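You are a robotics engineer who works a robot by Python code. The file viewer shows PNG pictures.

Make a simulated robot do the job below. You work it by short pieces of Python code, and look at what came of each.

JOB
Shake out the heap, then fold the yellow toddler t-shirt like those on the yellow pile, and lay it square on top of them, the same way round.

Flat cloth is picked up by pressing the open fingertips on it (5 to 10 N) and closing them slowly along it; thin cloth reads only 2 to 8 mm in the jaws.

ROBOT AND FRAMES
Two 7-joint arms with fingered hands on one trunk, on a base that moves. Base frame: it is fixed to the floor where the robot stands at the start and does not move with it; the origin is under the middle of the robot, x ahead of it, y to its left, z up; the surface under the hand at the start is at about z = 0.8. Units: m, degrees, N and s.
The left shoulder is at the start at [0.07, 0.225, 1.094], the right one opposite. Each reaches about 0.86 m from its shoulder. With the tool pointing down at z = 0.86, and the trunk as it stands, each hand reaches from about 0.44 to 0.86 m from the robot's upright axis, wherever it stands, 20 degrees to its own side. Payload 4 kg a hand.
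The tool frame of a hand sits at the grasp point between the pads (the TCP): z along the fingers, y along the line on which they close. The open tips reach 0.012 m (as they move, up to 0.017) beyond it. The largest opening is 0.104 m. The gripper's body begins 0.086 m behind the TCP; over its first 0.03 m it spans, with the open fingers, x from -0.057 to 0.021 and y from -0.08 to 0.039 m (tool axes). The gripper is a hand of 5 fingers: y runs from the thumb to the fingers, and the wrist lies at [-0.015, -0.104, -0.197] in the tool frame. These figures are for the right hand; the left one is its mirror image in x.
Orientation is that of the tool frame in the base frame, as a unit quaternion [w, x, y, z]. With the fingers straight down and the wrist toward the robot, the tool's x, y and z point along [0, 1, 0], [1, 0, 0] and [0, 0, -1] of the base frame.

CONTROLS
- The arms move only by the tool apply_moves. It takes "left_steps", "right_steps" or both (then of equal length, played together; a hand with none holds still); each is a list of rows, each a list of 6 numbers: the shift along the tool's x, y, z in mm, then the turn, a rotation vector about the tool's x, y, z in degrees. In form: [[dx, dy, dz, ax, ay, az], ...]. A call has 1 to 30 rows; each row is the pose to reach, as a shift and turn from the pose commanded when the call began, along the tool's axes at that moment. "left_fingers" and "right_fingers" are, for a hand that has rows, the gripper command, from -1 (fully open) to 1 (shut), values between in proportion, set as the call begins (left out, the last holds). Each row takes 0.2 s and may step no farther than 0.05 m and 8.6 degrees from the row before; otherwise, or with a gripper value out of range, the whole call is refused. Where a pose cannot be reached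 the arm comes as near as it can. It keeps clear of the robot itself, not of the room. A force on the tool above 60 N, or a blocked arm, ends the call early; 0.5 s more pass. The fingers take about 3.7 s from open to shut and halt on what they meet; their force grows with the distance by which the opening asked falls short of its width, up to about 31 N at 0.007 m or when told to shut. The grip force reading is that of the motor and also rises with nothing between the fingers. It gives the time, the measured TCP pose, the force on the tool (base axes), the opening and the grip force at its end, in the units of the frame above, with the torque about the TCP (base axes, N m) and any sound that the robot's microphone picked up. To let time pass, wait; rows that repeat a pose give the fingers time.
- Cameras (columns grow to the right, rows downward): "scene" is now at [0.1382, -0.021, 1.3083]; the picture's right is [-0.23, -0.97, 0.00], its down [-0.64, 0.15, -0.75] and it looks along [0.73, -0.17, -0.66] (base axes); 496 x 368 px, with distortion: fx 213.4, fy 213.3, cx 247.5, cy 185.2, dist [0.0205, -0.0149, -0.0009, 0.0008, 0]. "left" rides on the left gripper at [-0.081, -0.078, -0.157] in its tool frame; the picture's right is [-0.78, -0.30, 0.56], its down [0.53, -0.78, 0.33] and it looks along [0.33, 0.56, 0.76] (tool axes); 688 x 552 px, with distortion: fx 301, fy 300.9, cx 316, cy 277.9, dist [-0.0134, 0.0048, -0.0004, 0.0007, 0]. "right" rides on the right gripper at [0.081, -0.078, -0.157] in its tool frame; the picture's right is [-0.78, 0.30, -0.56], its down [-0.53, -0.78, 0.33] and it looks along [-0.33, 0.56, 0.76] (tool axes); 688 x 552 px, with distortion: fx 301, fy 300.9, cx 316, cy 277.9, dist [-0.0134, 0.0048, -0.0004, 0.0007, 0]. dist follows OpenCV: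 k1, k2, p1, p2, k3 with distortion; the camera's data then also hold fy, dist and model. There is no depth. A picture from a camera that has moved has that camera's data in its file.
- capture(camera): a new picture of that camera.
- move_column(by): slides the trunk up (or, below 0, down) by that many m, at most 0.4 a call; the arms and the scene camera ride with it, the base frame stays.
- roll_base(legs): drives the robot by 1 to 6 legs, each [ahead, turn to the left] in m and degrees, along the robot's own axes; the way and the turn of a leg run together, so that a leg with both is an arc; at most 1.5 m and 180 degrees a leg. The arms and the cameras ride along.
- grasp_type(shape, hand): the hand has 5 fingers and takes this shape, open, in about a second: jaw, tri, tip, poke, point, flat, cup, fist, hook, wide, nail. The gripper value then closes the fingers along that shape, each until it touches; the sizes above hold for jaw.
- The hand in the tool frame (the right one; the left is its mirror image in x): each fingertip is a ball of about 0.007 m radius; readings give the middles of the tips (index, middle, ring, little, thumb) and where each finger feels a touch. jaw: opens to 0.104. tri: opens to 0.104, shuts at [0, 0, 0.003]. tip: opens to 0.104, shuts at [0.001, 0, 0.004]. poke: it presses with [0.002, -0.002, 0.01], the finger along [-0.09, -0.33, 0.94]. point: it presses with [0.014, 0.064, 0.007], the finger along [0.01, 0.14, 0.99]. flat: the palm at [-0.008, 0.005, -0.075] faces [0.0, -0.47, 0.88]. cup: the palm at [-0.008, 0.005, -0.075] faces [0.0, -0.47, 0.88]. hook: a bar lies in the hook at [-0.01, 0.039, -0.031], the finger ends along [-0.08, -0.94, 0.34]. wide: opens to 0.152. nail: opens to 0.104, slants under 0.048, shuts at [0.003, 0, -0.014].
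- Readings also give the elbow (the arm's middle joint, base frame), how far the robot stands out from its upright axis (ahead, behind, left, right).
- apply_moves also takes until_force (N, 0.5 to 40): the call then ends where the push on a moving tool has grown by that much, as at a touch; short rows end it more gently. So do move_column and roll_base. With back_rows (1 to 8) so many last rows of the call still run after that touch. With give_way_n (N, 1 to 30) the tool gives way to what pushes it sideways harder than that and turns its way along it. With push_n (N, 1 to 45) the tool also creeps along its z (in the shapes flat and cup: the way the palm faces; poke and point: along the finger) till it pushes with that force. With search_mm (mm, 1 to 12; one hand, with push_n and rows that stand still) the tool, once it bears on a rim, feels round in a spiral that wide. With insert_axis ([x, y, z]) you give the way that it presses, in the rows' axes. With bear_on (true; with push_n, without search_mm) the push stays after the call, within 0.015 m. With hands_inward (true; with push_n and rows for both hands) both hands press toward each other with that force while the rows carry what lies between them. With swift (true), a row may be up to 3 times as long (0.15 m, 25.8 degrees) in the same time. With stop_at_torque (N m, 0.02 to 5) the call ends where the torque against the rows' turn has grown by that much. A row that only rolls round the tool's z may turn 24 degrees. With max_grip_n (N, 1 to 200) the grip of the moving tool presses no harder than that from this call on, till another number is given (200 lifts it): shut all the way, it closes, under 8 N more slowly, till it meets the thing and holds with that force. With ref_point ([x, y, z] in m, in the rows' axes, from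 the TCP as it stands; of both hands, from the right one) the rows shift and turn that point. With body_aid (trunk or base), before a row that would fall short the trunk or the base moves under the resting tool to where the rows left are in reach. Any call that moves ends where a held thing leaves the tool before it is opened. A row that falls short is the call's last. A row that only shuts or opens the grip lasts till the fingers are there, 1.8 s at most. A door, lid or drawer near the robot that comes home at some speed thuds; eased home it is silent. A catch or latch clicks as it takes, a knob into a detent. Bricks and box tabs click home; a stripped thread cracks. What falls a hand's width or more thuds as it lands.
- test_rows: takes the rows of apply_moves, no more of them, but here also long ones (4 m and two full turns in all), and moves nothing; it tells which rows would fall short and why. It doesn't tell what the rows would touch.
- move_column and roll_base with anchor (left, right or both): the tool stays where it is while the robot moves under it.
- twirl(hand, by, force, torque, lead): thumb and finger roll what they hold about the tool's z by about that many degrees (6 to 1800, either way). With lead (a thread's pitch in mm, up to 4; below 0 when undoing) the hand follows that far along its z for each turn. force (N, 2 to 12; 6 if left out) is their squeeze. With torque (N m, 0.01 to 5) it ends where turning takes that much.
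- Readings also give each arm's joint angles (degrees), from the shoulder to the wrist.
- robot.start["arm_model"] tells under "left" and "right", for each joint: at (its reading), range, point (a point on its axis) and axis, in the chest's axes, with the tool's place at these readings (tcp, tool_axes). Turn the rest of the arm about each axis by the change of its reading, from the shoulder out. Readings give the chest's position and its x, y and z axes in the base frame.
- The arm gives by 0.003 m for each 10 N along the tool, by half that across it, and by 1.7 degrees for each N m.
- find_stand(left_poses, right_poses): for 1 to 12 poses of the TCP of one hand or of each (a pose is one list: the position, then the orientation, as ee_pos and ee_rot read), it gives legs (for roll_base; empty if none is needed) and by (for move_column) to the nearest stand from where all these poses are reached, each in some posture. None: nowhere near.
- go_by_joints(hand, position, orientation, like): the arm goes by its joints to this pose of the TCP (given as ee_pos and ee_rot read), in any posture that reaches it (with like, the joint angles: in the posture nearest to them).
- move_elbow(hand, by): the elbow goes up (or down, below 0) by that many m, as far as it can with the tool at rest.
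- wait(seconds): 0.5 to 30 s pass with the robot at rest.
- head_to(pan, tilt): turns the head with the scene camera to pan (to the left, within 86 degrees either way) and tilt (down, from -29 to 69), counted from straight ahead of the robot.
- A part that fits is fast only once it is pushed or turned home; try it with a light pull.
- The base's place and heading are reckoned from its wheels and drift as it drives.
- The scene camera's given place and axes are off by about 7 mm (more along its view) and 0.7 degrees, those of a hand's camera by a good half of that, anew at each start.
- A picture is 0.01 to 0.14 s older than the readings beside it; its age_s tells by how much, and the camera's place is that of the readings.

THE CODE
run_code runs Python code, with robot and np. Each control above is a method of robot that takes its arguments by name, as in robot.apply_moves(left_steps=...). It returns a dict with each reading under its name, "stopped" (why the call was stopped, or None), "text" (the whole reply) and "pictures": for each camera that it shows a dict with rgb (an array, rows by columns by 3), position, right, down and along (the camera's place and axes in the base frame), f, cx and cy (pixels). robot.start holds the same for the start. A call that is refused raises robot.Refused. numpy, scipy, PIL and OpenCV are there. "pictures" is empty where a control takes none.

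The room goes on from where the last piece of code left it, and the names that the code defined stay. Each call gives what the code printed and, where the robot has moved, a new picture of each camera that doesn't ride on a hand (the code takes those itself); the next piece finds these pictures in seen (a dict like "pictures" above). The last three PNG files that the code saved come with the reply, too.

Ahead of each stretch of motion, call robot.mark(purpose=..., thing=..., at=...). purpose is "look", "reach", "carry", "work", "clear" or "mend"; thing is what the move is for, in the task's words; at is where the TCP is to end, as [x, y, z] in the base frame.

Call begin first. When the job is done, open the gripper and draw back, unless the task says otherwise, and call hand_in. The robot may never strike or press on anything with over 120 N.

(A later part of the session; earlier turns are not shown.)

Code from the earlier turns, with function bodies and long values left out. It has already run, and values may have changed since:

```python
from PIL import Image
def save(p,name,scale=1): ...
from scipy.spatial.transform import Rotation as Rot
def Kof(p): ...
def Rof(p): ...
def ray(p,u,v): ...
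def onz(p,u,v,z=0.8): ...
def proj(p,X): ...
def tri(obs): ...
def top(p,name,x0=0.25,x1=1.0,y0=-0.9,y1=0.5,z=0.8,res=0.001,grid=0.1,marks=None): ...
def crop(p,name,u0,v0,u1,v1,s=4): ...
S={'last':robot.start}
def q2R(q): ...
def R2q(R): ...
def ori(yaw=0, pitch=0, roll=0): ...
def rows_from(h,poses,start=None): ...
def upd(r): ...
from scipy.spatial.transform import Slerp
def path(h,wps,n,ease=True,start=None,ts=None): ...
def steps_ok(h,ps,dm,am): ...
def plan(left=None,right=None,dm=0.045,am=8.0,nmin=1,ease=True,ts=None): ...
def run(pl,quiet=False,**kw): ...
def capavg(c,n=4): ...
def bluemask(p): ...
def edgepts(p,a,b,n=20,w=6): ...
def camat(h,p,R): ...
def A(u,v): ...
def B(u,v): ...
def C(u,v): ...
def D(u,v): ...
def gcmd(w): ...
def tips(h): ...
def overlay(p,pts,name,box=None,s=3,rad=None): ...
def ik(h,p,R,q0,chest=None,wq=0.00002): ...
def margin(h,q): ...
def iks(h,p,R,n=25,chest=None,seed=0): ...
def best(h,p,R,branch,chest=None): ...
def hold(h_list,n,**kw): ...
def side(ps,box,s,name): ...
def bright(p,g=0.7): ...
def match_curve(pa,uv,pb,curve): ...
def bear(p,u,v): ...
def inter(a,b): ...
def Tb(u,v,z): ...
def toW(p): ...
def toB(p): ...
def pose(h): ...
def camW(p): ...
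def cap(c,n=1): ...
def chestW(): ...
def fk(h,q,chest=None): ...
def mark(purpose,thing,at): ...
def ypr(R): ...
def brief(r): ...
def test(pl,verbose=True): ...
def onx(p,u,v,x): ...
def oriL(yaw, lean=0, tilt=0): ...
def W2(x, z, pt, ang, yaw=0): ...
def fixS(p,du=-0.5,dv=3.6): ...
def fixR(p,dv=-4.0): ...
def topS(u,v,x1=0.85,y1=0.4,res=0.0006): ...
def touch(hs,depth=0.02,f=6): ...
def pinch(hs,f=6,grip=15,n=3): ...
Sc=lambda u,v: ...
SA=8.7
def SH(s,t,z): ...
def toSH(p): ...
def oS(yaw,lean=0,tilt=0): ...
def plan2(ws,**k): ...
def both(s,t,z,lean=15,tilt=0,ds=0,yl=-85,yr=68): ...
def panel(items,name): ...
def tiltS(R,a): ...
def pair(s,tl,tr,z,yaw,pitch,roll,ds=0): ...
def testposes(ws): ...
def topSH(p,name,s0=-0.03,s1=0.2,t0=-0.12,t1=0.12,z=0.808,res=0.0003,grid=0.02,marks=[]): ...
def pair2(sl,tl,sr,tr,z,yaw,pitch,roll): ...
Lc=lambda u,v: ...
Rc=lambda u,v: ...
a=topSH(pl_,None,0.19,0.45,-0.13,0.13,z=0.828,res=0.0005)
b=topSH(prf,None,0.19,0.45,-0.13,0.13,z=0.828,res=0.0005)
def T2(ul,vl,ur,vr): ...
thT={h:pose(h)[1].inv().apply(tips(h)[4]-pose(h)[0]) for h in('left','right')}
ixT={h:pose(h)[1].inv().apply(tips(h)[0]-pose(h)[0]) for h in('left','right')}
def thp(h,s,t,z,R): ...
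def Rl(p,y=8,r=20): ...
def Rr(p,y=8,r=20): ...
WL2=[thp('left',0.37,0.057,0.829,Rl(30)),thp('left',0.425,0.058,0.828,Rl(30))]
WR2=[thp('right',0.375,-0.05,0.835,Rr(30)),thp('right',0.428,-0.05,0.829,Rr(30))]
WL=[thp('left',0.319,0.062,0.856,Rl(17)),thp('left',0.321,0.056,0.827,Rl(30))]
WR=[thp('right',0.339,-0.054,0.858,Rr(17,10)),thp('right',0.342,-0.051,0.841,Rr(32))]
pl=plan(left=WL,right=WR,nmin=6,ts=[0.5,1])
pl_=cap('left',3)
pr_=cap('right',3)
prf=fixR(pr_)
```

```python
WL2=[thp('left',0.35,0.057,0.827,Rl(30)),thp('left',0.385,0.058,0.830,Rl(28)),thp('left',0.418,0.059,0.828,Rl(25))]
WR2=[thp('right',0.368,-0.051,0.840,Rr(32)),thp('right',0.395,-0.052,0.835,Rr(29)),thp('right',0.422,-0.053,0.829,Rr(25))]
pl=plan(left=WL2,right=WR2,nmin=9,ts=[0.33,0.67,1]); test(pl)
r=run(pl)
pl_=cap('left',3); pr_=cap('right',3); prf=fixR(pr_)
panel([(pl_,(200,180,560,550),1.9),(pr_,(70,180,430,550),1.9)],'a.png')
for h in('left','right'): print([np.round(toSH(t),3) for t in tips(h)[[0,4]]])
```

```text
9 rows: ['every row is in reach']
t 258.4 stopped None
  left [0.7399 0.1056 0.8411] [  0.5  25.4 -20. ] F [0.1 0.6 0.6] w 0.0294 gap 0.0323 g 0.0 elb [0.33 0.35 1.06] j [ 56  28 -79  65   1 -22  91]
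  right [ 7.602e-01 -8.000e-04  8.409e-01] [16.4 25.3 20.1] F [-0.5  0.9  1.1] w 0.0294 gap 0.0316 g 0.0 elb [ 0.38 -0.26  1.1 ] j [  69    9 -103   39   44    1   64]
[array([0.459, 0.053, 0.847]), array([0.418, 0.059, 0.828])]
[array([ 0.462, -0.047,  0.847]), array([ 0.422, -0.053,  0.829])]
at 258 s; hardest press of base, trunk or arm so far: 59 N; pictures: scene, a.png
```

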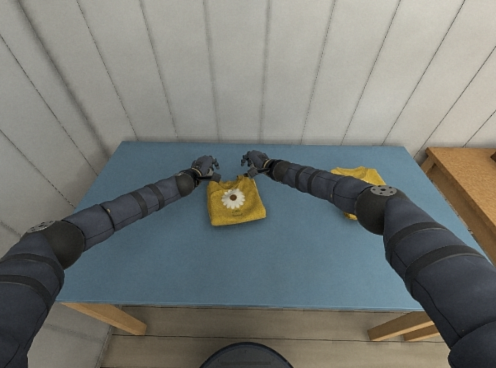

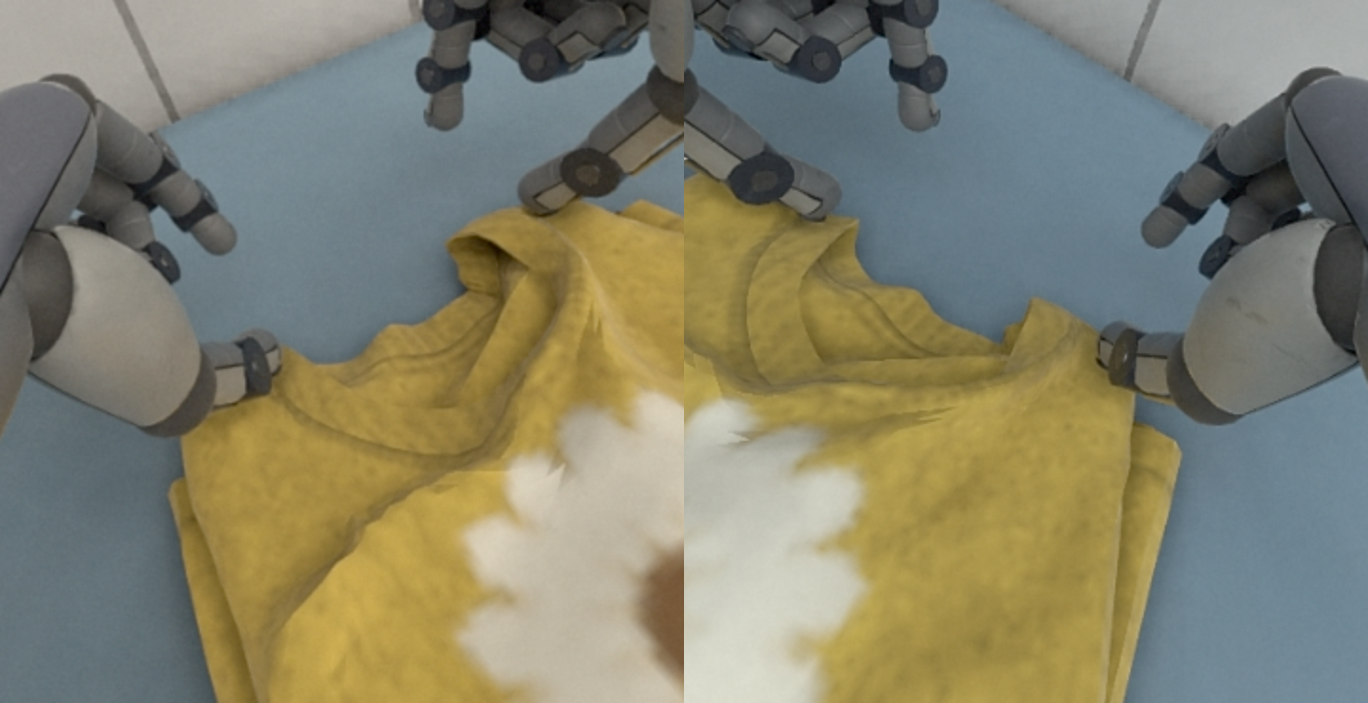

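```python
def chestAt(x,y,hd,z=1.214): return (np.array([x,y,z]),Rot.from_euler('z',hd,degrees=True).as_matrix())
def sidepair(c,hd,half,z,pitch,yaw=90,roll=0):
    a=np.radians(hd); tt=np.array([-np.sin(a),np.cos(a),0]); c=np.array([c[0],c[1],z])
    return (c+half*tt,ori(hd-yaw,pitch,-roll)),(c-half*tt,ori(hd+yaw,pitch,roll))
cB=SH(0.365,0.002,0); cP=np.array([0.65,-0.425,0])+0.05*np.array([np.cos(.07),np.sin(.07),0])
tests={'grasp':sidepair(cB,SA,0.07,0.812,5),'lift':sidepair(cB-[0.08,0,0],SA,0.07,1.03,30),'overP':sidepair(cP-[0.14,0,0],4,0.07,1.03,30),'place':sidepair(cP,4,0.07,0.875,35)}
for b in [(0,-0.006,0),(0.17,-0.035,-20),(0.15,-0.06,-10),(0.12,-0.15,-10),(0.1,-0.2,0),(0.1,-0.3,4)]:
    print(b)
    for k,(L,R_) in tests.items():
        ch=chestAt(*b); out=[]
        for h,w in(('left',L),('right',R_)):
            q,e,m=best(h,w[0],w[1],'nat',ch); out.append((q.astype(int).tolist(),e,m))
        print('  ',k,out)
```

```text
(0, -0.006, 0)
   grasp [([60, 11, -44, 28, 85, -71, -83], 0.0, 26), ([69, -5, -53, 7, 93, -68, -101], 0.0279, 5)]
   lift [([50, 34, -33, 81, 106, -73, -57], 0.0, 42), ([64, 17, -43, 56, 111, -83, -72], 0.0, 32)]
   overP [([76, -21, -74, 36, 114, -39, -55], 0.0001, 2), ([86, 46, -104, 9, 162, -115, -117], 0.0314, 0)]
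   place [([66, -23, -89, 18, 164, -21, -106], 0.0915, 0), ([67, 35, -4, 7, 74, -86, -124], 0.1133, 5)]
(0.17, -0.035, -20)
   grasp [([-6, 56, -8, 106, 86, -59, -54], 0.0, 38), ([61, -11, -76, 41, 98, -68, -79], 0.0, 12)]
   lift [([-22, 43, 41, 130, 110, -77, -46], 0.0, 14), ([58, 7, -57, 85, 108, -72, -57], 0.0, 30)]
   overP [([55, 15, -64, 109, 43, -48, 17], 0.0, 35), ([72, 45, -63, 49, 137, -112, -98], 0.0001, 3)]
   place [([39, 8, -46, 71, 80, -35, -52], 0.0, 31), ([70, 20, -57, 7, 119, -99, -124], 0.0625, 5)]
(0.15, -0.06, -10)
   grasp [([22, 53, -33, 94, 90, -61, -58], 0.0, 50), ([58, -2, -69, 49, 93, -67, -73], 0.0, 21)]
   lift [([-3, 53, 16, 120, 113, -72, -50], 0.0, 24), ([55, 15, -51, 90, 105, -70, -52], 0.0, 38)]
   overP [([59, 9, -68, 101, 54, -43, 7], 0.0, 32), ([60, 59, -51, 62, 138, -107, -93], 0.0, 8)]
   place [([46, -1, -53, 57, 95, -37, -66], 0.0, 22), ([67, 28, -46, 7, 112, -104, -123], 0.0459, 5)]
(0.12, -0.15, -10)
   grasp [([22, 55, -26, 81, 98, -70, -74], 0.0, 45), ([67, -23, -88, 16, 118, -60, -86], 0.0086, 0)]
   lift [([-4, 57, 22, 104, 121, -83, -62], 0.0, 32), ([61, 2, -58, 75, 104, -64, -54], 0.0, 25)]
   overP [([53, 22, -59, 110, 66, -47, -5], 0.0, 34), ([55, 52, -43, 74, 133, -97, -82], 0.0, 18)]
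   place [([40, 6, -38, 63, 90, -50, -69], 0.0, 29), ([67, 20, -45, 7, 112, -100, -119], 0.0336, 5)]
(0.1, -0.2, 0)
   grasp [([45, 44, -46, 60, 101, -75, -84], 0.0, 40), ([66, -22, -64, 8, 96, -61, -86], 0.007, 1)]
   lift [([28, 57, -10, 87, 123, -87, -68], 0.0, 28), ([59, 5, -53, 76, 98, -62, -50], 0.0, 28)]
   overP [([54, 16, -57, 102, 78, -50, -21], 0.0, 39), ([36, 58, -22, 85, 129, -92, -75], 0.0, 23)]
   place [([49, -2, -44, 46, 101, -55, -81], 0.0, 21), ([64, 26, -39, 8, 112, -103, -117], 0.0142, 6)]
(0.1, -0.3, 4)
   grasp [([57, 36, -47, 30, 100, -86, -104], 0.0, 28), ([67, -23, -89, 13, 119, -46, -78], 0.0285, 0)]
   lift [([46, 59, -27, 65, 128, -98, -82], 0.0, 17), ([65, -2, -61, 65, 100, -53, -49], 0.0, 21)]
   overP [([50, 24, -50, 106, 90, -56, -32], 0.0, 38), ([28, 54, -16, 100, 122, -82, -64], 0.0, 33)]
   place [([47, 3, -38, 50, 99, -66, -83], 0.0, 26), ([50, 29, -31, 36, 113, -94, -101], 0.0, 21)]
at 258 s; hardest press of base, trunk or arm so far: 59 N; pictures: none, as the robot has not moved
```

```python
def arc(d,a,x=0,y=-0.006,h=0):
    a_=np.radians(a); h_=np.radians(h)
    if abs(a)<1e-6: dx,dy=d,0
    else: dx,dy=d/a_*np.sin(a_),d/a_*(1-np.cos(a_))
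    return (x+dx*np.cos(h_)-dy*np.sin(h_),y+dx*np.sin(h_)+dy*np.cos(h_),h+a)
for roll,yaw,zc in [(-25,80,1.214),(-25,80,1.13)]:
  tests={'grasp':sidepair(cB,SA,0.07,0.812,5,yaw,roll),'lift':sidepair(cB-[0.08,0,0],SA,0.07,1.03,25,yaw,roll),'overP':sidepair(cP-[0.14,0,0],4,0.07,1.03,25,yaw,roll),'place':sidepair(cP,4,0.07,0.875,28,yaw,roll)}
  for b in [arc(0.14,-15),(0.12,-0.1,-5),(0.12,-0.18,0)]:
    print(roll,yaw,zc,np.round(b,3))
    for k,(L,R_) in tests.items():
        ch=chestAt(*b,zc); out=[]
        for h,w in(('left',L),('right',R_)):
            q,e,m=best(h,w[0],w[1],'nat',ch); out.append((q.astype(int).tolist(),e,m))
        print('  ',k,out)
print(S['last']['text'])
```

```text
-25 80 1.214 [  0.138  -0.024 -15.   ]
   grasp [([-1, 54, -23, 116, 42, -40, -28], 0.0, 28), ([47, 8, -67, 75, 64, -47, -61], 0.0, 31)]
   lift [([-19, 42, 28, 144, 74, -60, -36], 0.0084, 0), ([53, 23, -59, 111, 73, -48, -36], 0.0, 33)]
   overP [([68, 1, -82, 105, 12, -70, 40], 0.0, 24), ([35, 56, -13, 79, 121, -88, -94], 0.0, 27)]
   place [([48, 3, -71, 73, 1, -31, 26], 0.0, 26), ([68, 28, -83, 8, -21, 88, 44], 0.0091, 6)]
-25 80 1.214 [ 0.12 -0.1  -5.  ]
   grasp [([14, 52, -31, 104, 62, -41, -49], 0.0, 40), ([46, 8, -65, 75, 55, -45, -49], 0.0, 31)]
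   lift [([-8, 50, 18, 133, 83, -57, -44], 0.0, 11), ([54, 23, -60, 112, 59, -47, -21], 0.0, 32)]
   overP [([64, 4, -79, 110, 15, -64, 32], 0.0, 27), ([9, 57, 13, 98, 117, -81, -84], 0.0, 34)]
   place [([49, 2, -72, 73, 14, -26, 11], 0.0, 25), ([38, 37, -12, 48, 106, -83, -113], 0.0, 32)]
-25 80 1.214 [ 0.12 -0.18  0.  ]
   grasp [([16, 51, -27, 95, 77, -45, -69], 0.0, 49), ([50, 4, -70, 70, 49, -41, -38], 0.0, 27)]
   lift [([-4, 51, 19, 121, 96, -62, -59], 0.0, 23), ([56, 16, -63, 109, 47, -48, -10], 0.0, 35)]
   overP [([58, 11, -74, 119, 19, -63, 22], 0.0, 25), ([-4, 53, 22, 113, 111, -74, -74], 0.0, 31)]
   place [([43, 7, -65, 81, 29, -26, -11], 0.0, 30), ([23, 38, -5, 70, 103, -74, -102], 0.0, 41)]
-25 80 1.13 [  0.138  -0.024 -15.   ]
   grasp [([1, 55, -13, 125, 49, -53, -26], 0.0, 19), ([55, 10, -68, 84, 66, -52, -50], 0.0, 33)]
   lift [([-5, 56, 31, 144, 84, -66, -20], 0.012, 0), ([67, 23, -59, 112, 79, -51, -27], 0.0, 32)]
   overP [([90, 1, -86, 106, 28, -69, 51], 0.0, 24), ([46, 59, -17, 80, 124, -90, -85], 0.0, 25)]
   place [([56, 4, -70, 82, 11, -41, 22], 0.0, 27), ([64, 31, -26, 25, 105, -94, -118], 0.0001, 21)]
-25 80 1.13 [ 0.12 -0.1  -5.  ]
   grasp [([17, 54, -24, 113, 64, -52, -43], 0.0, 31), ([55, 11, -67, 84, 57, -51, -39], 0.0, 34)]
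   lift [([5, 57, 19, 134, 89, -63, -32], 0.0, 10), ([69, 24, -62, 113, 67, -49, -13], 0.0, 31)]
   overP [([86, 4, -82, 111, 30, -64, 43], 0.0, 27), ([20, 61, 12, 98, 119, -85, -74], 0.0, 30)]
   place [([56, 4, -71, 82, 21, -36, 11], 0.0, 27), ([40, 43, -15, 60, 110, -82, -101], 0.0, 33)]
-25 80 1.13 [ 0.12 -0.18  0.  ]
   grasp [([19, 54, -21, 104, 76, -55, -60], 0.0, 40), ([58, 6, -71, 80, 52, -49, -29], 0.0, 29)]
   lift [([8, 57, 20, 122, 99, -68, -47], 0.0, 22), ([72, 17, -66, 110, 55, -50, -1], 0.0, 34)]
   overP [([82, 12, -79, 120, 33, -63, 36], 0.0, 24), ([8, 59, 22, 114, 114, -78, -63], 0.0, 30)]
   place [([50, 9, -64, 90, 31, -37, -5], 0.0, 32), ([26, 44, -6, 80, 106, -74, -90], 0.0, 41)]
clock: 258.4
left_ee_pos: [0.7586, -0.0957, 0.8411]
left_ee_rot: [0.269, 0.65, 0.709, 0.056]
left_ft_force: [0.0, 0.6, 0.6]
left_moment: [-0.26, 0.03, 0.02]
left_width: 0.0294
left_gripper_force: 0.0
left_shape: tip
left_fingertips: [[0.0003, 0.0219, 0.0037], [0.0088, -0.0035, -0.047], [0.0249, -0.0064, -0.0557], [0.0369, -0.0089, -0.0619], [0.0005, -0.0231, 0.0033]]
left_joint angles: [56.5, 27.8, -78.6, 65.3, 1.1, -21.7, 91.3]
left_elbow: [0.31, 0.085, 1.055]
right_ee_pos: [0.7953, -0.1976, 0.8409]
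right_ee_rot: [-0.029, 0.481, 0.833, 0.273]
right_ft_force: [-0.6, 0.8, 1.1]
right_moment: [-0.13, 0.27, -0.16]
right_width: 0.0294
right_gripper_force: 0.0
right_shape: tip
right_fingertips: [[-0.0003, 0.0216, 0.0039], [-0.008, -0.0041, -0.0469], [-0.025, -0.0065, -0.0556], [-0.0366, -0.0079, -0.062], [-0.0002, -0.0229, 0.0022]]
right_joint angles: [69.0, 8.8, -102.8, 39.4, 43.7, 1.4, 64.4]
right_elbow: [0.456, -0.517, 1.096]
left joints allow a turn about the tool's z of: [70.0, -110.0]
right joints allow a turn about the tool's z of: [80.0, -20.0]
trunk travel left (down, up): [-0.712, 0.228]
robot x, y, heading: [0.0443, -0.3157, 9.0]
stands out: [0.8, 0.27, 0.44, 0.33]
chest position: [0.0457, -0.321, 1.2178]
chest axes: [[0.9883, 0.1526, -0.0003], [-0.1526, 0.9883, -0.0002], [0.0002, 0.0003, 1.0]]
head pan, tilt: [0.0, 48.0]
hardest press of base, trunk or arm so far: 59 N
stops so far: 1
at 258 s; hardest press of base, trunk or arm so far: 59 N; pictures: none, as the robot has not moved
```

```python
BT=np.array([0.11,-0.16]); off=np.array([0-BT[0],-0.006-BT[1],0])
Lr,Rr_=sidepair(cB+off,SA,0.092,0.935,10,82,-24)
pL0,RL0=pose('left'); pR0,RR0=pose('right')
def mixR(A,B,f): return Slerp([0,1],Rot.concatenate([A,B]))(f)
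WL=[(pL0+[0.004,0.003,0.035],mixR(RL0,Lr[1],0.08)),Lr]
WR=[(pR0+[0.002,-0.003,0.035],mixR(RR0,Rr_[1],0.08)),Rr_]
pl=plan(left=WL,right=WR,ts=[0.2,1],nmin=14); ok=test(pl)
print(Lr[0],Rr_[0])
if ok:
    mark('reach','yellow toddler t-shirt',Lr[0])
    r=run(pl,left_fingers=gcmd(0.04),right_fingers=gcmd(0.04))
    ps=cap('scene',4); pl_=cap('left',3); pr_=cap('right',3); prf=fixR(pr_)
    panel([(pl_,(0,0,688,552),1),(pr_,(0,0,688,552),1)],'a.png')
    panel([(ps,(180,140,420,250),5)],'b.png')
```

```text
14 rows: ['every row is in reach']
[0.55258175 0.28512862 0.935     ] [0.58041374 0.10324575 0.935     ]
t 262.3 stopped None
  left [0.5525 0.2843 0.9357] [-73.    9.8  23.9] F [0.8 0.5 0.4] w 0.0392 gap 0.0392 g 0.0 elb [0.22 0.51 1.27] j [ 117   64 -147  102  -16   15   71]
  right [0.5801 0.1044 0.9357] [ 90.6   9.7 -23.9] F [ 0.5 -0.5 -1.5] w 0.0381 gap 0.0398 g 0.0 elb [ 0.39 -0.25  1.29] j [ 105    5 -133   84   26    1   56]
at 262 s; hardest press of base, trunk or arm so far: 59 N; pictures: scene, a.png, b.png
```

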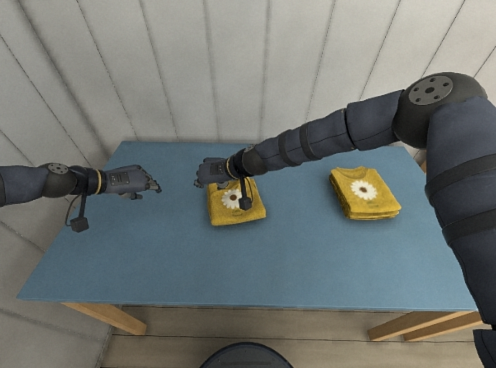

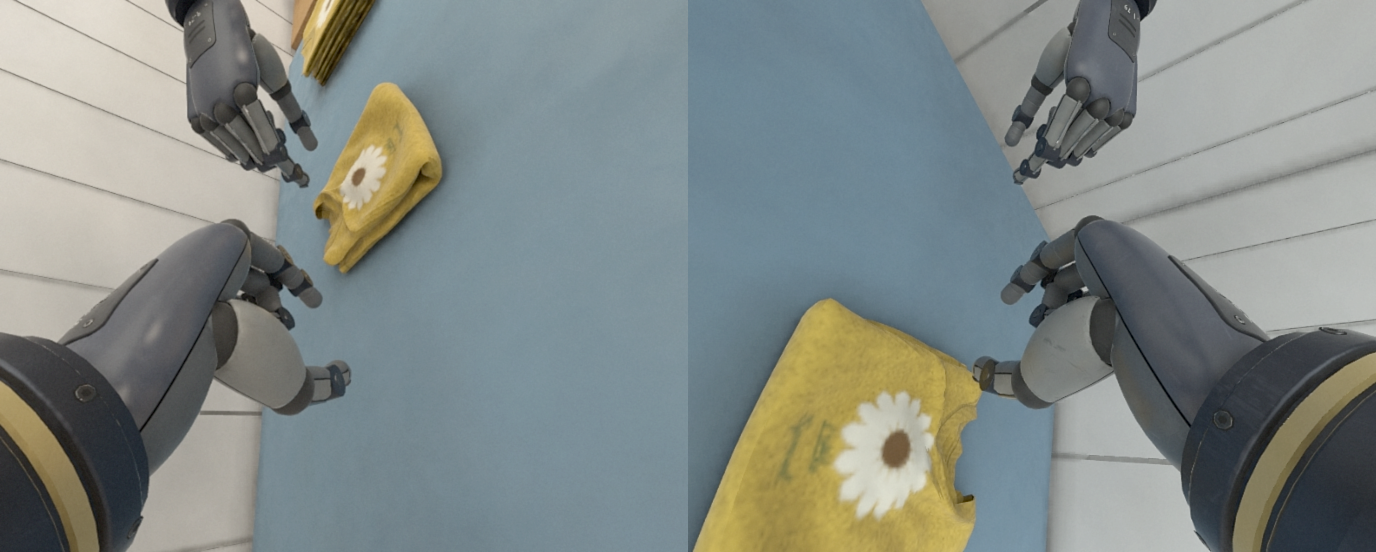

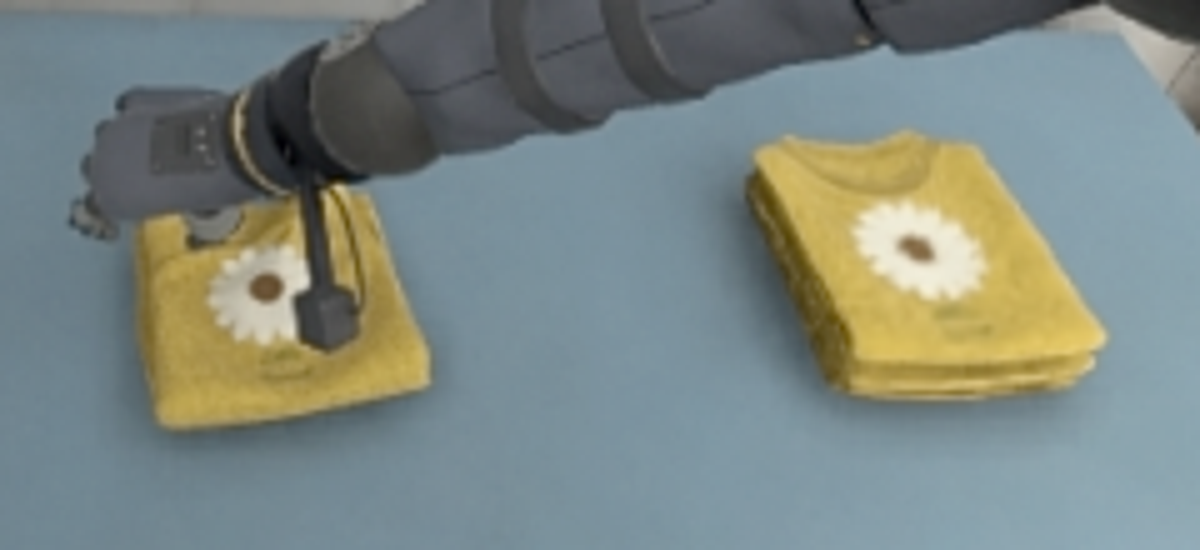

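```python
pLa,pRa,pSa=pl_,prf,ps
panel([(pl_,(280,0,460,290),3.3),(pr_,(0,280,310,552),2.6)],'a.png')
a=topSH(prf,None,0.17,0.47,-0.13,0.15,z=0.825,res=0.0005)
b=topSH(fixS(ps),None,0.17,0.47,-0.13,0.15,z=0.825,res=0.0005)
Image.fromarray(np.hstack([a,b])).save('c.png')
```

```text
at 262 s; hardest press of base, trunk or arm so far: 59 N; pictures: a.png, c.png
```

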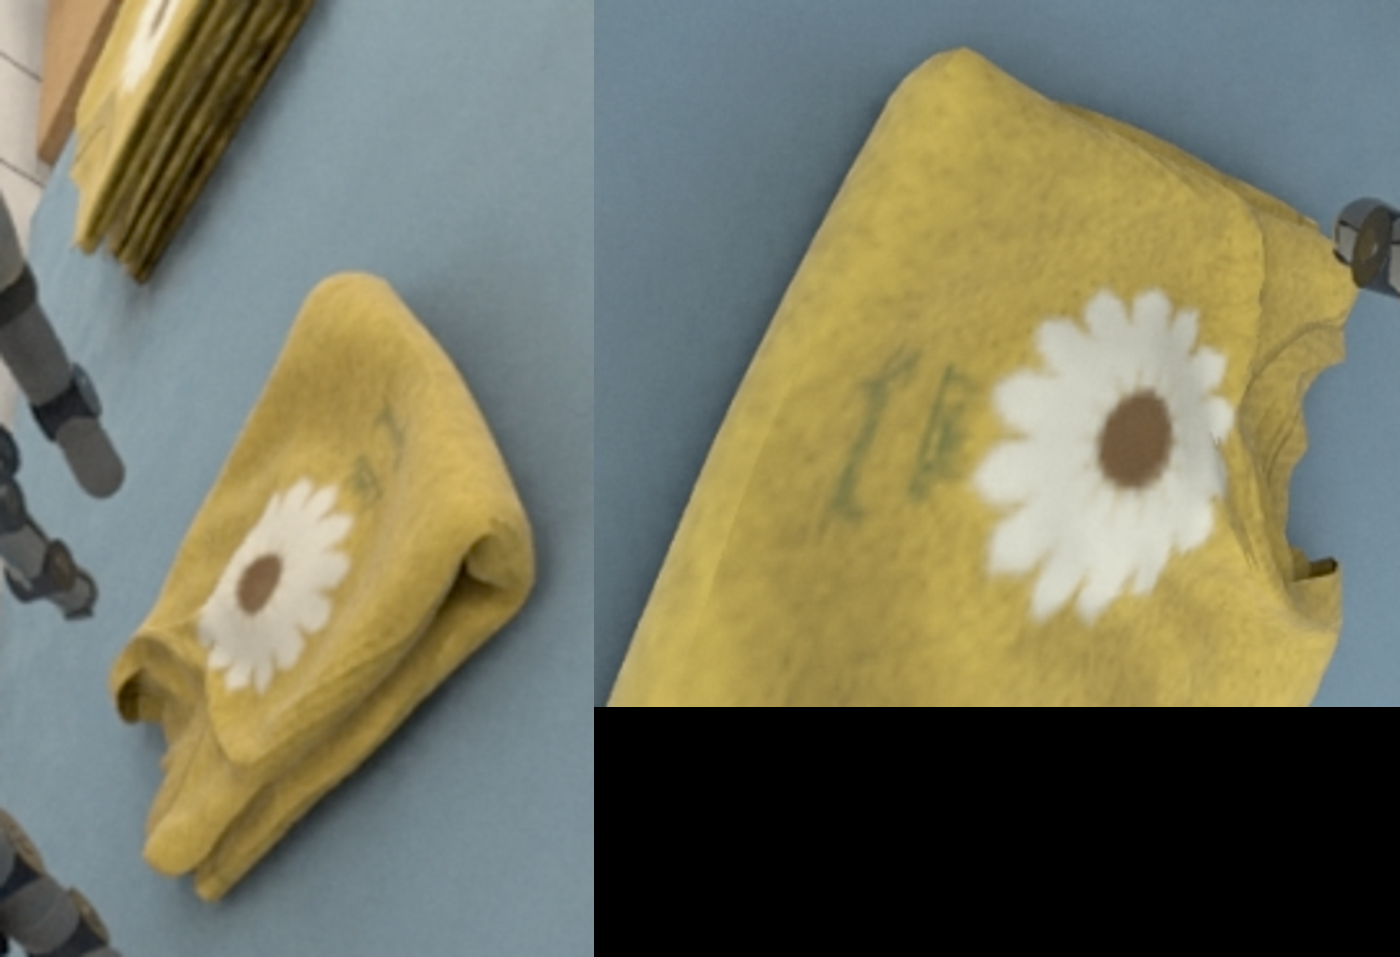

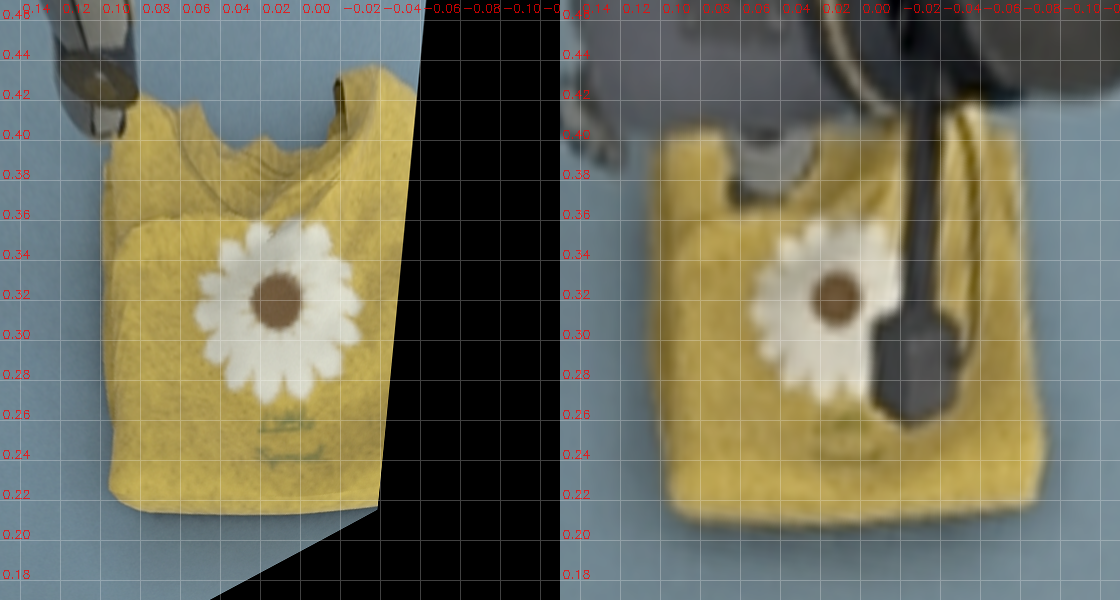

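```python
mark('reach','yellow toddler t-shirt',SH(0.365,0.092,0.935))
r=upd(robot.roll_base(legs=[[0.028,-59],[0.138,0],[0.028,59]])); CH=chestW(); brief(r); print(CH)
ps=cap('scene',4); pl_=cap('left',3); pr_=cap('right',3); prf=fixR(pr_)
panel([(pl_,(0,0,688,552),1),(pr_,(0,0,688,552),1)],'a.png')
a=topSH(pl_,None,0.17,0.47,-0.14,0.15,z=0.812,res=0.0005)
b=topSH(prf,None,0.17,0.47,-0.14,0.15,z=0.812,res=0.0005)
Image.fromarray(np.hstack([a,b])).save('c.png')
for h in('left','right'): print([np.round(toSH(t),3) for t in tips(h)[[0,4]]])
```

```text
t 269.4 stopped None
  left [0.6655 0.1601 0.9358] [-71.1   9.7  23.9] F [0.8 0.3 0.3] w 0.0392 gap 0.0392 g 0.1 elb [0.32 0.37 1.27] j [ 117   64 -147  102  -16   15   71]
  right [ 0.6983 -0.0193  0.9361] [ 92.5   9.9 -23.9] F [ 0.4 -0.4 -0.7] w 0.0381 gap 0.0398 g 0.0 elb [ 0.52 -0.38  1.29] j [ 104    5 -133   84   26    1   56]
(array([ 0.12284888, -0.14743294,  1.2174    ]), array([[ 9.99619007e-01, -2.75645002e-02,  3.79431890e-04],
       [ 2.75645002e-02,  9.99619007e-01, -1.61342620e-04],
       [-3.00000000e-04,  1.00000000e-04,  1.00000000e+00]]))
[array([0.379, 0.096, 0.937]), array([0.369, 0.149, 0.929])]
[array([ 0.382, -0.033,  0.937]), array([ 0.377, -0.087,  0.928])]
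at 269 s; hardest press of base, trunk or arm so far: 59 N; pictures: scene, a.png, c.png
```

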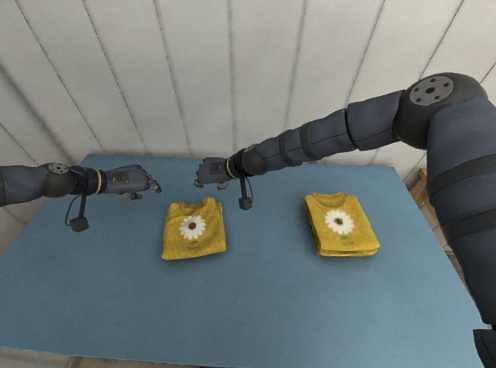

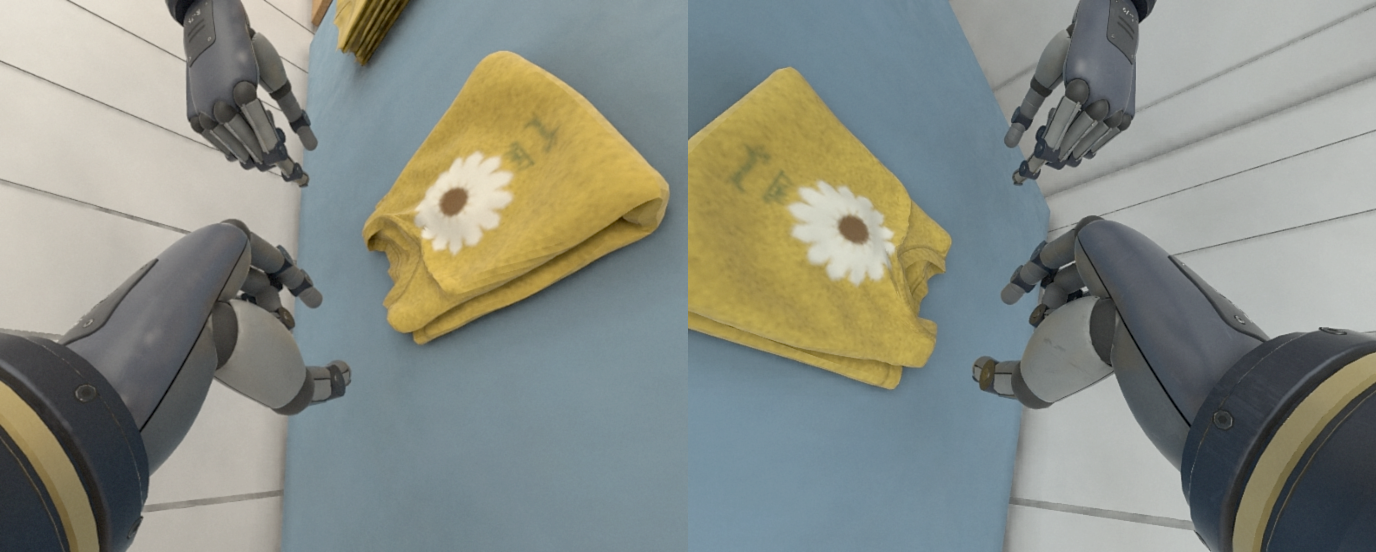

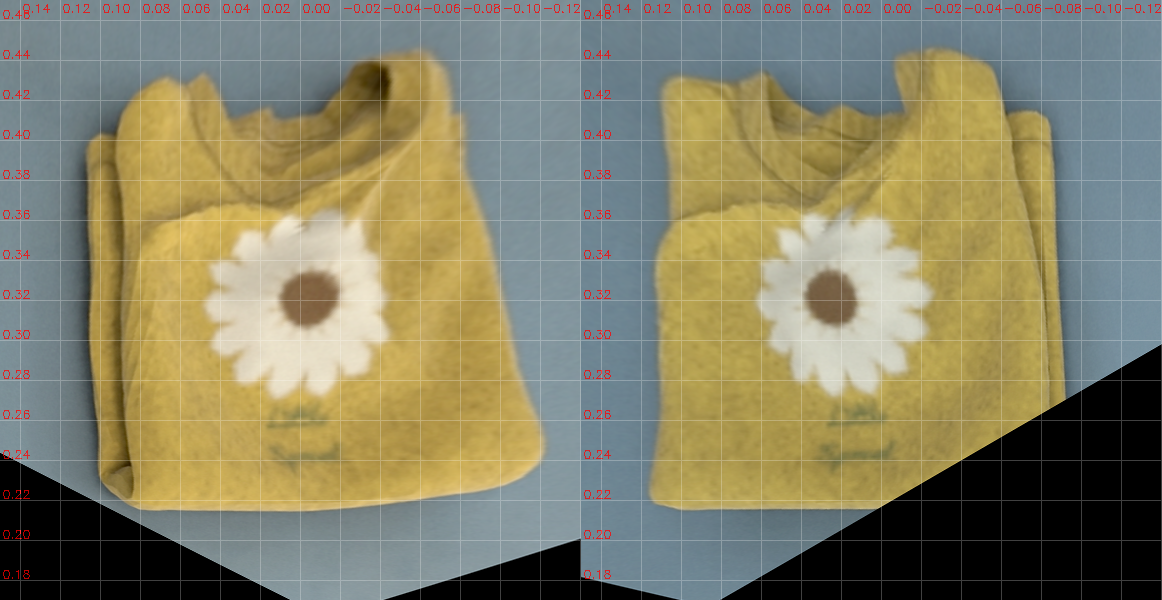

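```python
pLb,pRb,pSb=pl_,prf,cap('scene',10)
panel([(pSb,(150,180,400,275),5.5)],'b.png')
a=top(bright(fixS(pSb)),None,0.50,0.82,-0.58,-0.26,z=0.856,res=0.0005,grid=0.02)
b=topSH(fixS(pSb),None,0.16,0.48,-0.15,0.17,z=0.826,res=0.0005)
Image.fromarray(np.hstack([a,b])).save('c.png')
def T3(ul,vl,ur,vr):
    X,e=tri([(pLb,ul,vl),(pRb,ur-688,vr)]); return np.round(toSH(X),3),np.round(e,4)
print('daisy',T3(453.5,202,852,229)); print('Lcollar',T3(384,306,945,268)); print('Lsh',T3(402,331,950,238)); print('Rcollar',T3(366,232,928,320));print('nearL',T3(668,182,790,68))
X,e=tri([(pLb,453.5,202),(pRb,852-688,229)]); print(X,proj(fixS(pSb),X[None]))
```

```text
daisy (array([0.313, 0.011, 0.828]), array([0.0001, 0.0001]))
Lcollar (array([0.426, 0.056, 0.818]), array([0.0006, 0.0006]))
Lsh (array([0.412, 0.091, 0.822]), array([0.0051, 0.0051]))
Rcollar (array([ 0.407, -0.024,  0.839]), array([0.0021, 0.0021]))
nearL (array([0.218, 0.089, 0.831]), array([0.0025, 0.0025]))
[0.62367259 0.04164429 0.82825148] [[192.71384974 226.03545084]]
at 269 s; hardest press of base, trunk or arm so far: 59 N; pictures: b.png, c.png
```

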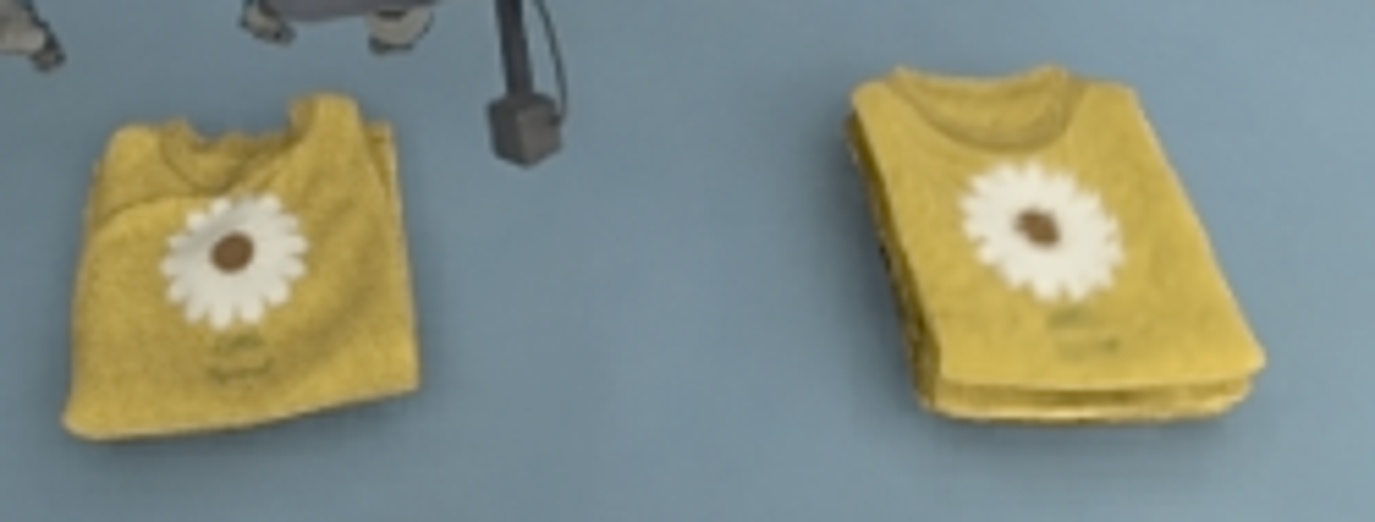

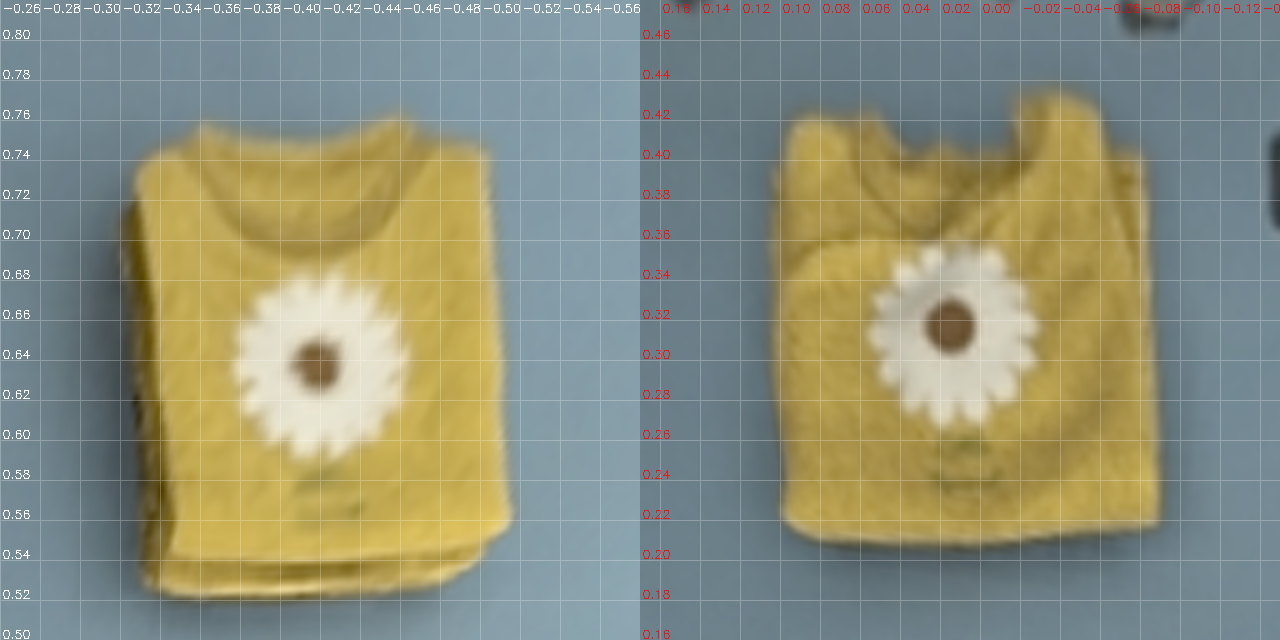

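```python
HB=SA+2
RL=ori(HB-85,10,22); RR=ori(HB+85,10,-22)
gL=SH(0.376,0.095,0.826); gR=SH(0.384,-0.071,0.826)
pl=plan(left=[(gL+[0,0.003,0.035],RL),(gL,RL)],right=[(gR+[0,-0.003,0.035],RR),(gR,RR)],nmin=6); ok=test(pl)
mark('reach','yellow toddler t-shirt',gL-[0,0,0.014])
r=run(pl,quiet=True)
r=touch(['left','right'],0.024,5); brief(r)
for h in('left','right'): print([np.round(toSH(t),4) for t in tips(h)[[0,4]]])
pl_=cap('left',3); pr_=cap('right',3); prf=fixR(pr_)
panel([(pl_,(200,100,560,470),1.9),(pr_,(70,100,430,470),1.9)],'a.png')
```

```text
6 rows: ['every row is in reach']
t 273.2 stopped stopped in row 3 (right hand): the force on the tool changed by as much as was asked; the commanded pose now lies on the row's line, as far along as the tool got
  left [0.6729 0.1337 0.817 ] [-74.3   9.9  22.5] F [2.1 1.  1.6] w 0.0388 gap 0.0382 g 0.0 elb [0.36 0.36 1.18] j [  79   59 -118   89  -16   16   59]
  right [ 0.7065 -0.03    0.8177] [ 95.6   9.9 -22. ] F [ 1.  -0.3  1.2] w 0.0392 gap 0.0401 g 0.1 elb [ 0.53 -0.37  1.18] j [  86    4 -132   67   21   10   48]
  * left_touch: [-, -, -, -, [-0.0025, -0.031, 0.0119]]
  * right_touch: [-, -, -, -, [0.0031, -0.0321, 0.012]]
  * stopped in row 3 (right hand): the force on the tool changed by as much as was asked; the commanded pose now lies on the row's line, as far along as the tool got
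[array([0.3809, 0.0689, 0.8181]), array([0.3747, 0.1211, 0.8103])]
[array([ 0.3876, -0.0447,  0.8191]), array([ 0.3843, -0.0997,  0.8107])]
at 273 s; hardest press of base, trunk or arm so far: 59 N; pictures: scene, a.png
```

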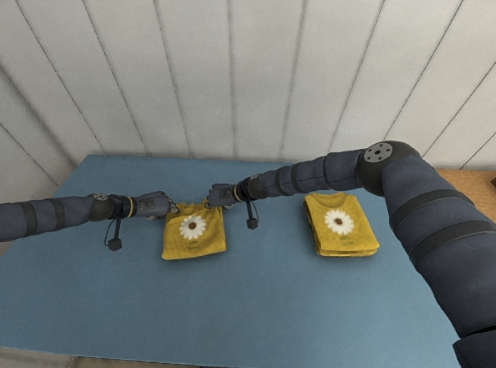

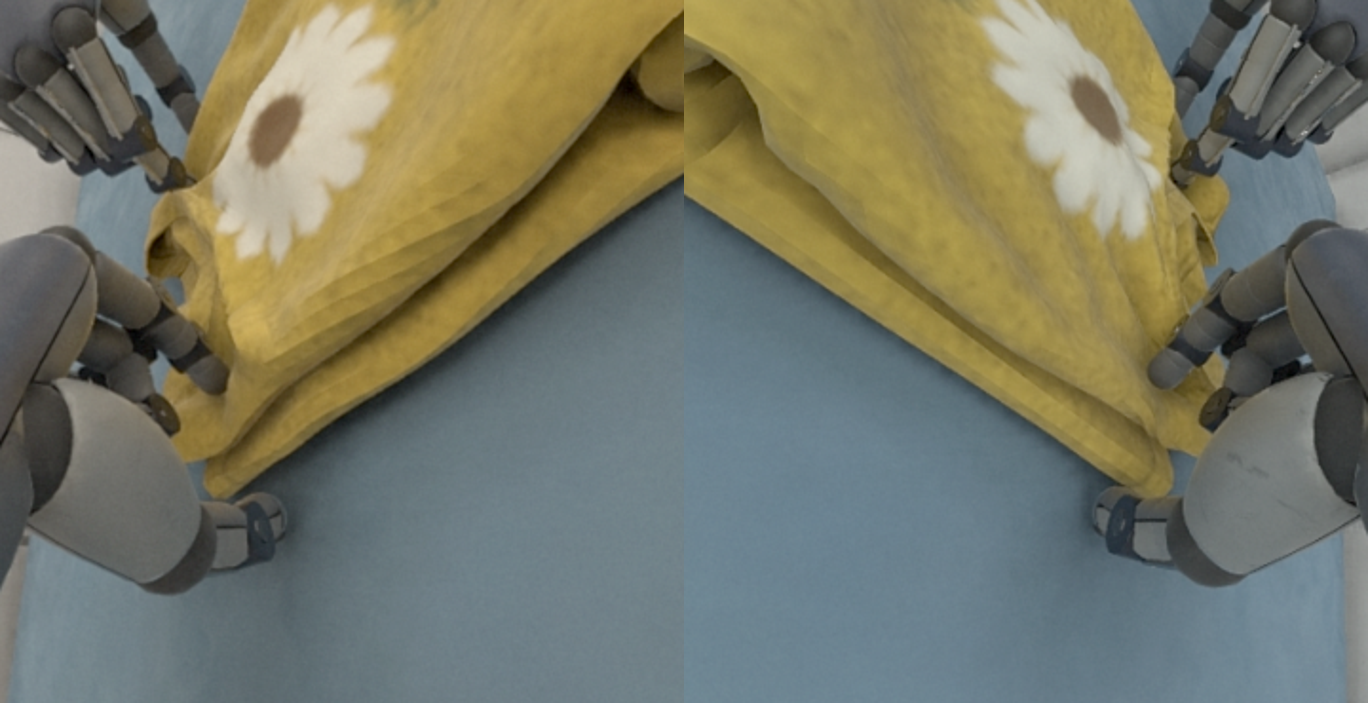

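```python
def mk_rows(h,inw,n=8):
    p,R=pose(h); sg=-1 if h=='left' else 1
    tt=np.array([-np.sin(np.radians(HB)),np.cos(np.radians(HB)),0])*sg
    out=[]
    for i in range(n+2):
        f=min(1,(i+1)/n); pit=10-3*min(1,(i+1)/2)+3*max(0,min(1,(i-3)/4))
        Rn=ori(HB+85*sg,pit,-22*sg)
        out.append((p+tt*inw*f+np.array([0,0,-0.001*min(1,(i+1)/2)]),Rn))
    return out
pl={'left':mk_rows('left',0.011),'right':mk_rows('right',0.008)}
mark('reach','yellow toddler t-shirt',pl['left'][-1][0])
r=run(pl,push_n=7,max_grip_n=20,left_fingers=1,right_fingers=1)
for h in('left','right'): print([np.round(toSH(t),4) for t in tips(h)[[0,4]]], np.linalg.norm(tips(h)[0]-tips(h)[4]))
pl_=cap('left',3); pr_=cap('right',3); prf=fixR(pr_)
panel([(pl_,(200,100,560,470),1.9),(pr_,(70,100,430,470),1.9)],'a.png')
```

```text
t 275.7 stopped None
  left [0.6762 0.1224 0.8158] [-74.4  10.4  21.8] F [2.  0.9 6.8] w 0.0018 gap 0.0086 g 19.7 elb [0.37 0.35 1.17] j [  79   57 -118   88  -15   16   60]
  right [ 0.7058 -0.0208  0.8174] [ 95.9  10.4 -22.2] F [0.8 0.2 8.3] w 0.0 gap 0.0095 g 19.6 elb [ 0.53 -0.36  1.18] j [  85    3 -132   66   21   10   48]
[array([0.3799, 0.0708, 0.8141]), array([0.3778, 0.0873, 0.8122])] 0.016738876903783
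[array([ 0.3866, -0.0519,  0.8143]), array([ 0.3871, -0.0684,  0.8131])] 0.016546298679765217
at 276 s; hardest press of base, trunk or arm so far: 59 N; pictures: scene, a.png
```

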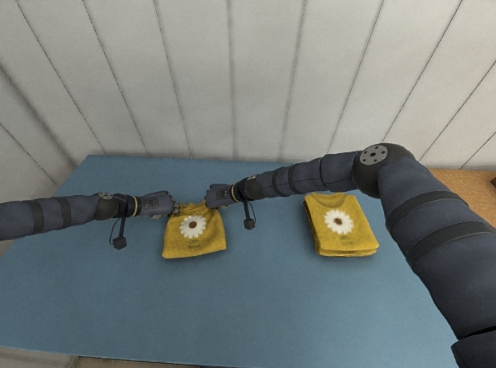

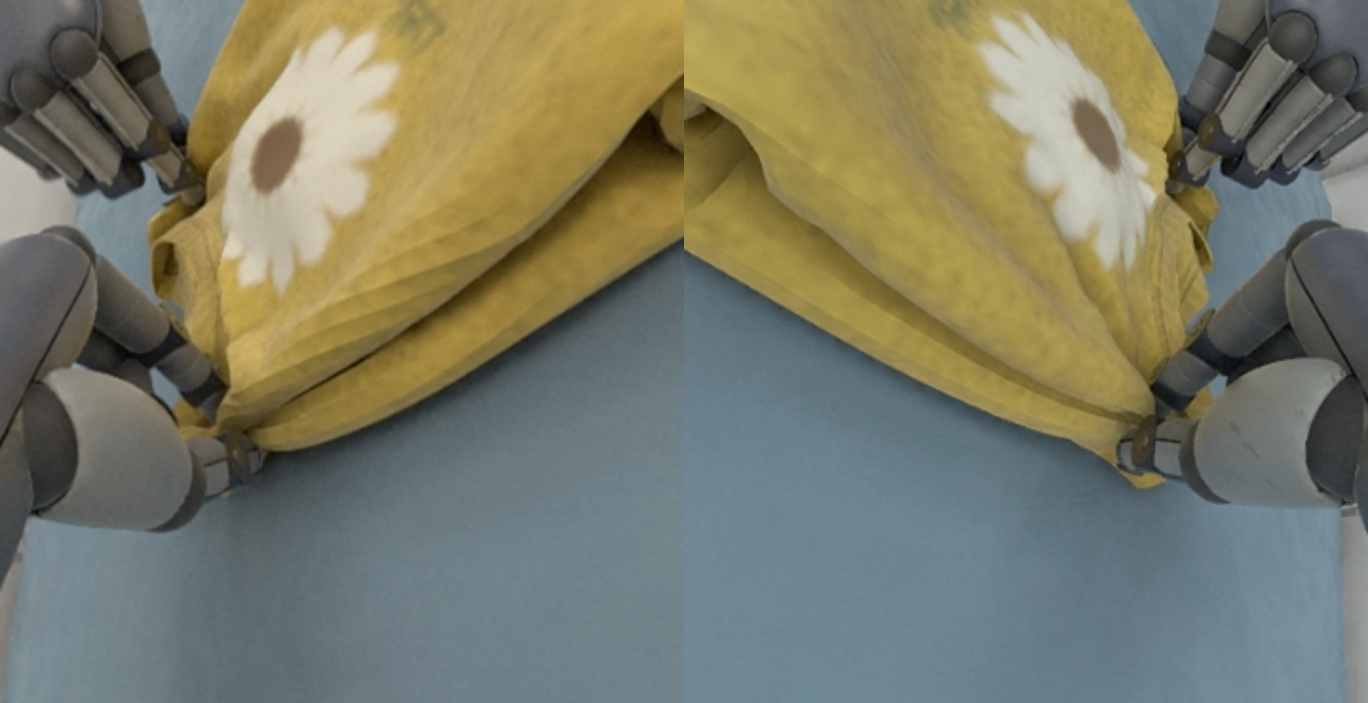

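```python
eS=np.array([np.cos(np.radians(HB)),np.sin(np.radians(HB)),0]); eT=np.array([-eS[1],eS[0],0])
pL0=pose('left')[0]; pR0=pose('right')[0]; C0=(pL0+pR0)/2; print(C0,np.linalg.norm(pL0-pR0),np.degrees(np.arctan2(-(pL0-pR0)[0],(pL0-pR0)[1])))
HL=np.degrees(np.arctan2(-(pL0-pR0)[0],(pL0-pR0)[1]))
def carry(c,z,dh,half,pitch,roll=22):
    a=np.radians(HL+dh); tt=np.array([-np.sin(a),np.cos(a),0]); c=np.array([c[0],c[1],z])
    return (c+half*tt,ori(HB+dh-85,pitch,roll)),(c-half*tt,ori(HB+dh+85,pitch,-roll))
H0=np.linalg.norm(pL0-pR0)/2
pl=plan2([carry(C0-0.008*eS,0.865,0,H0,20)],nmin=5); test(pl)
mark('carry','yellow toddler t-shirt',[0.70,-0.35,0.88])
r=run(pl)
for h in('left','right'): print(np.linalg.norm(tips(h)[0]-tips(h)[4]))
pl_=cap('left',3); pr_=cap('right',3); prf=fixR(pr_)
panel([(pl_,(200,100,600,500),1.7),(pr_,(30,100,430,500),1.7)],'a.png')
```

```text
[0.69100875 0.0508282  0.8166    ] 0.1462521452834112 11.70278078868821
5 rows: ['every row is in reach']
t 277.4 stopped None
  left [0.6694 0.1212 0.8609] [-74.2  19.7  21.7] F [ 0.6  0.1 -0.9] w 0.0007 gap 0.0089 g 20.3 elb [0.33 0.37 1.17] j [  74   64 -108   92  -10   21   55]
  right [ 0.6995 -0.023   0.8605] [ 95.5  19.7 -21.6] F [-0.3 -0.2 -0.7] w 0.0 gap 0.0103 g 19.6 elb [ 0.52 -0.41  1.17] j [  84   12 -122   73   20   11   44]
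0.0157229132160678
0.01582466429343763
at 278 s; hardest press of base, trunk or arm so far: 59 N; pictures: scene, a.png
```

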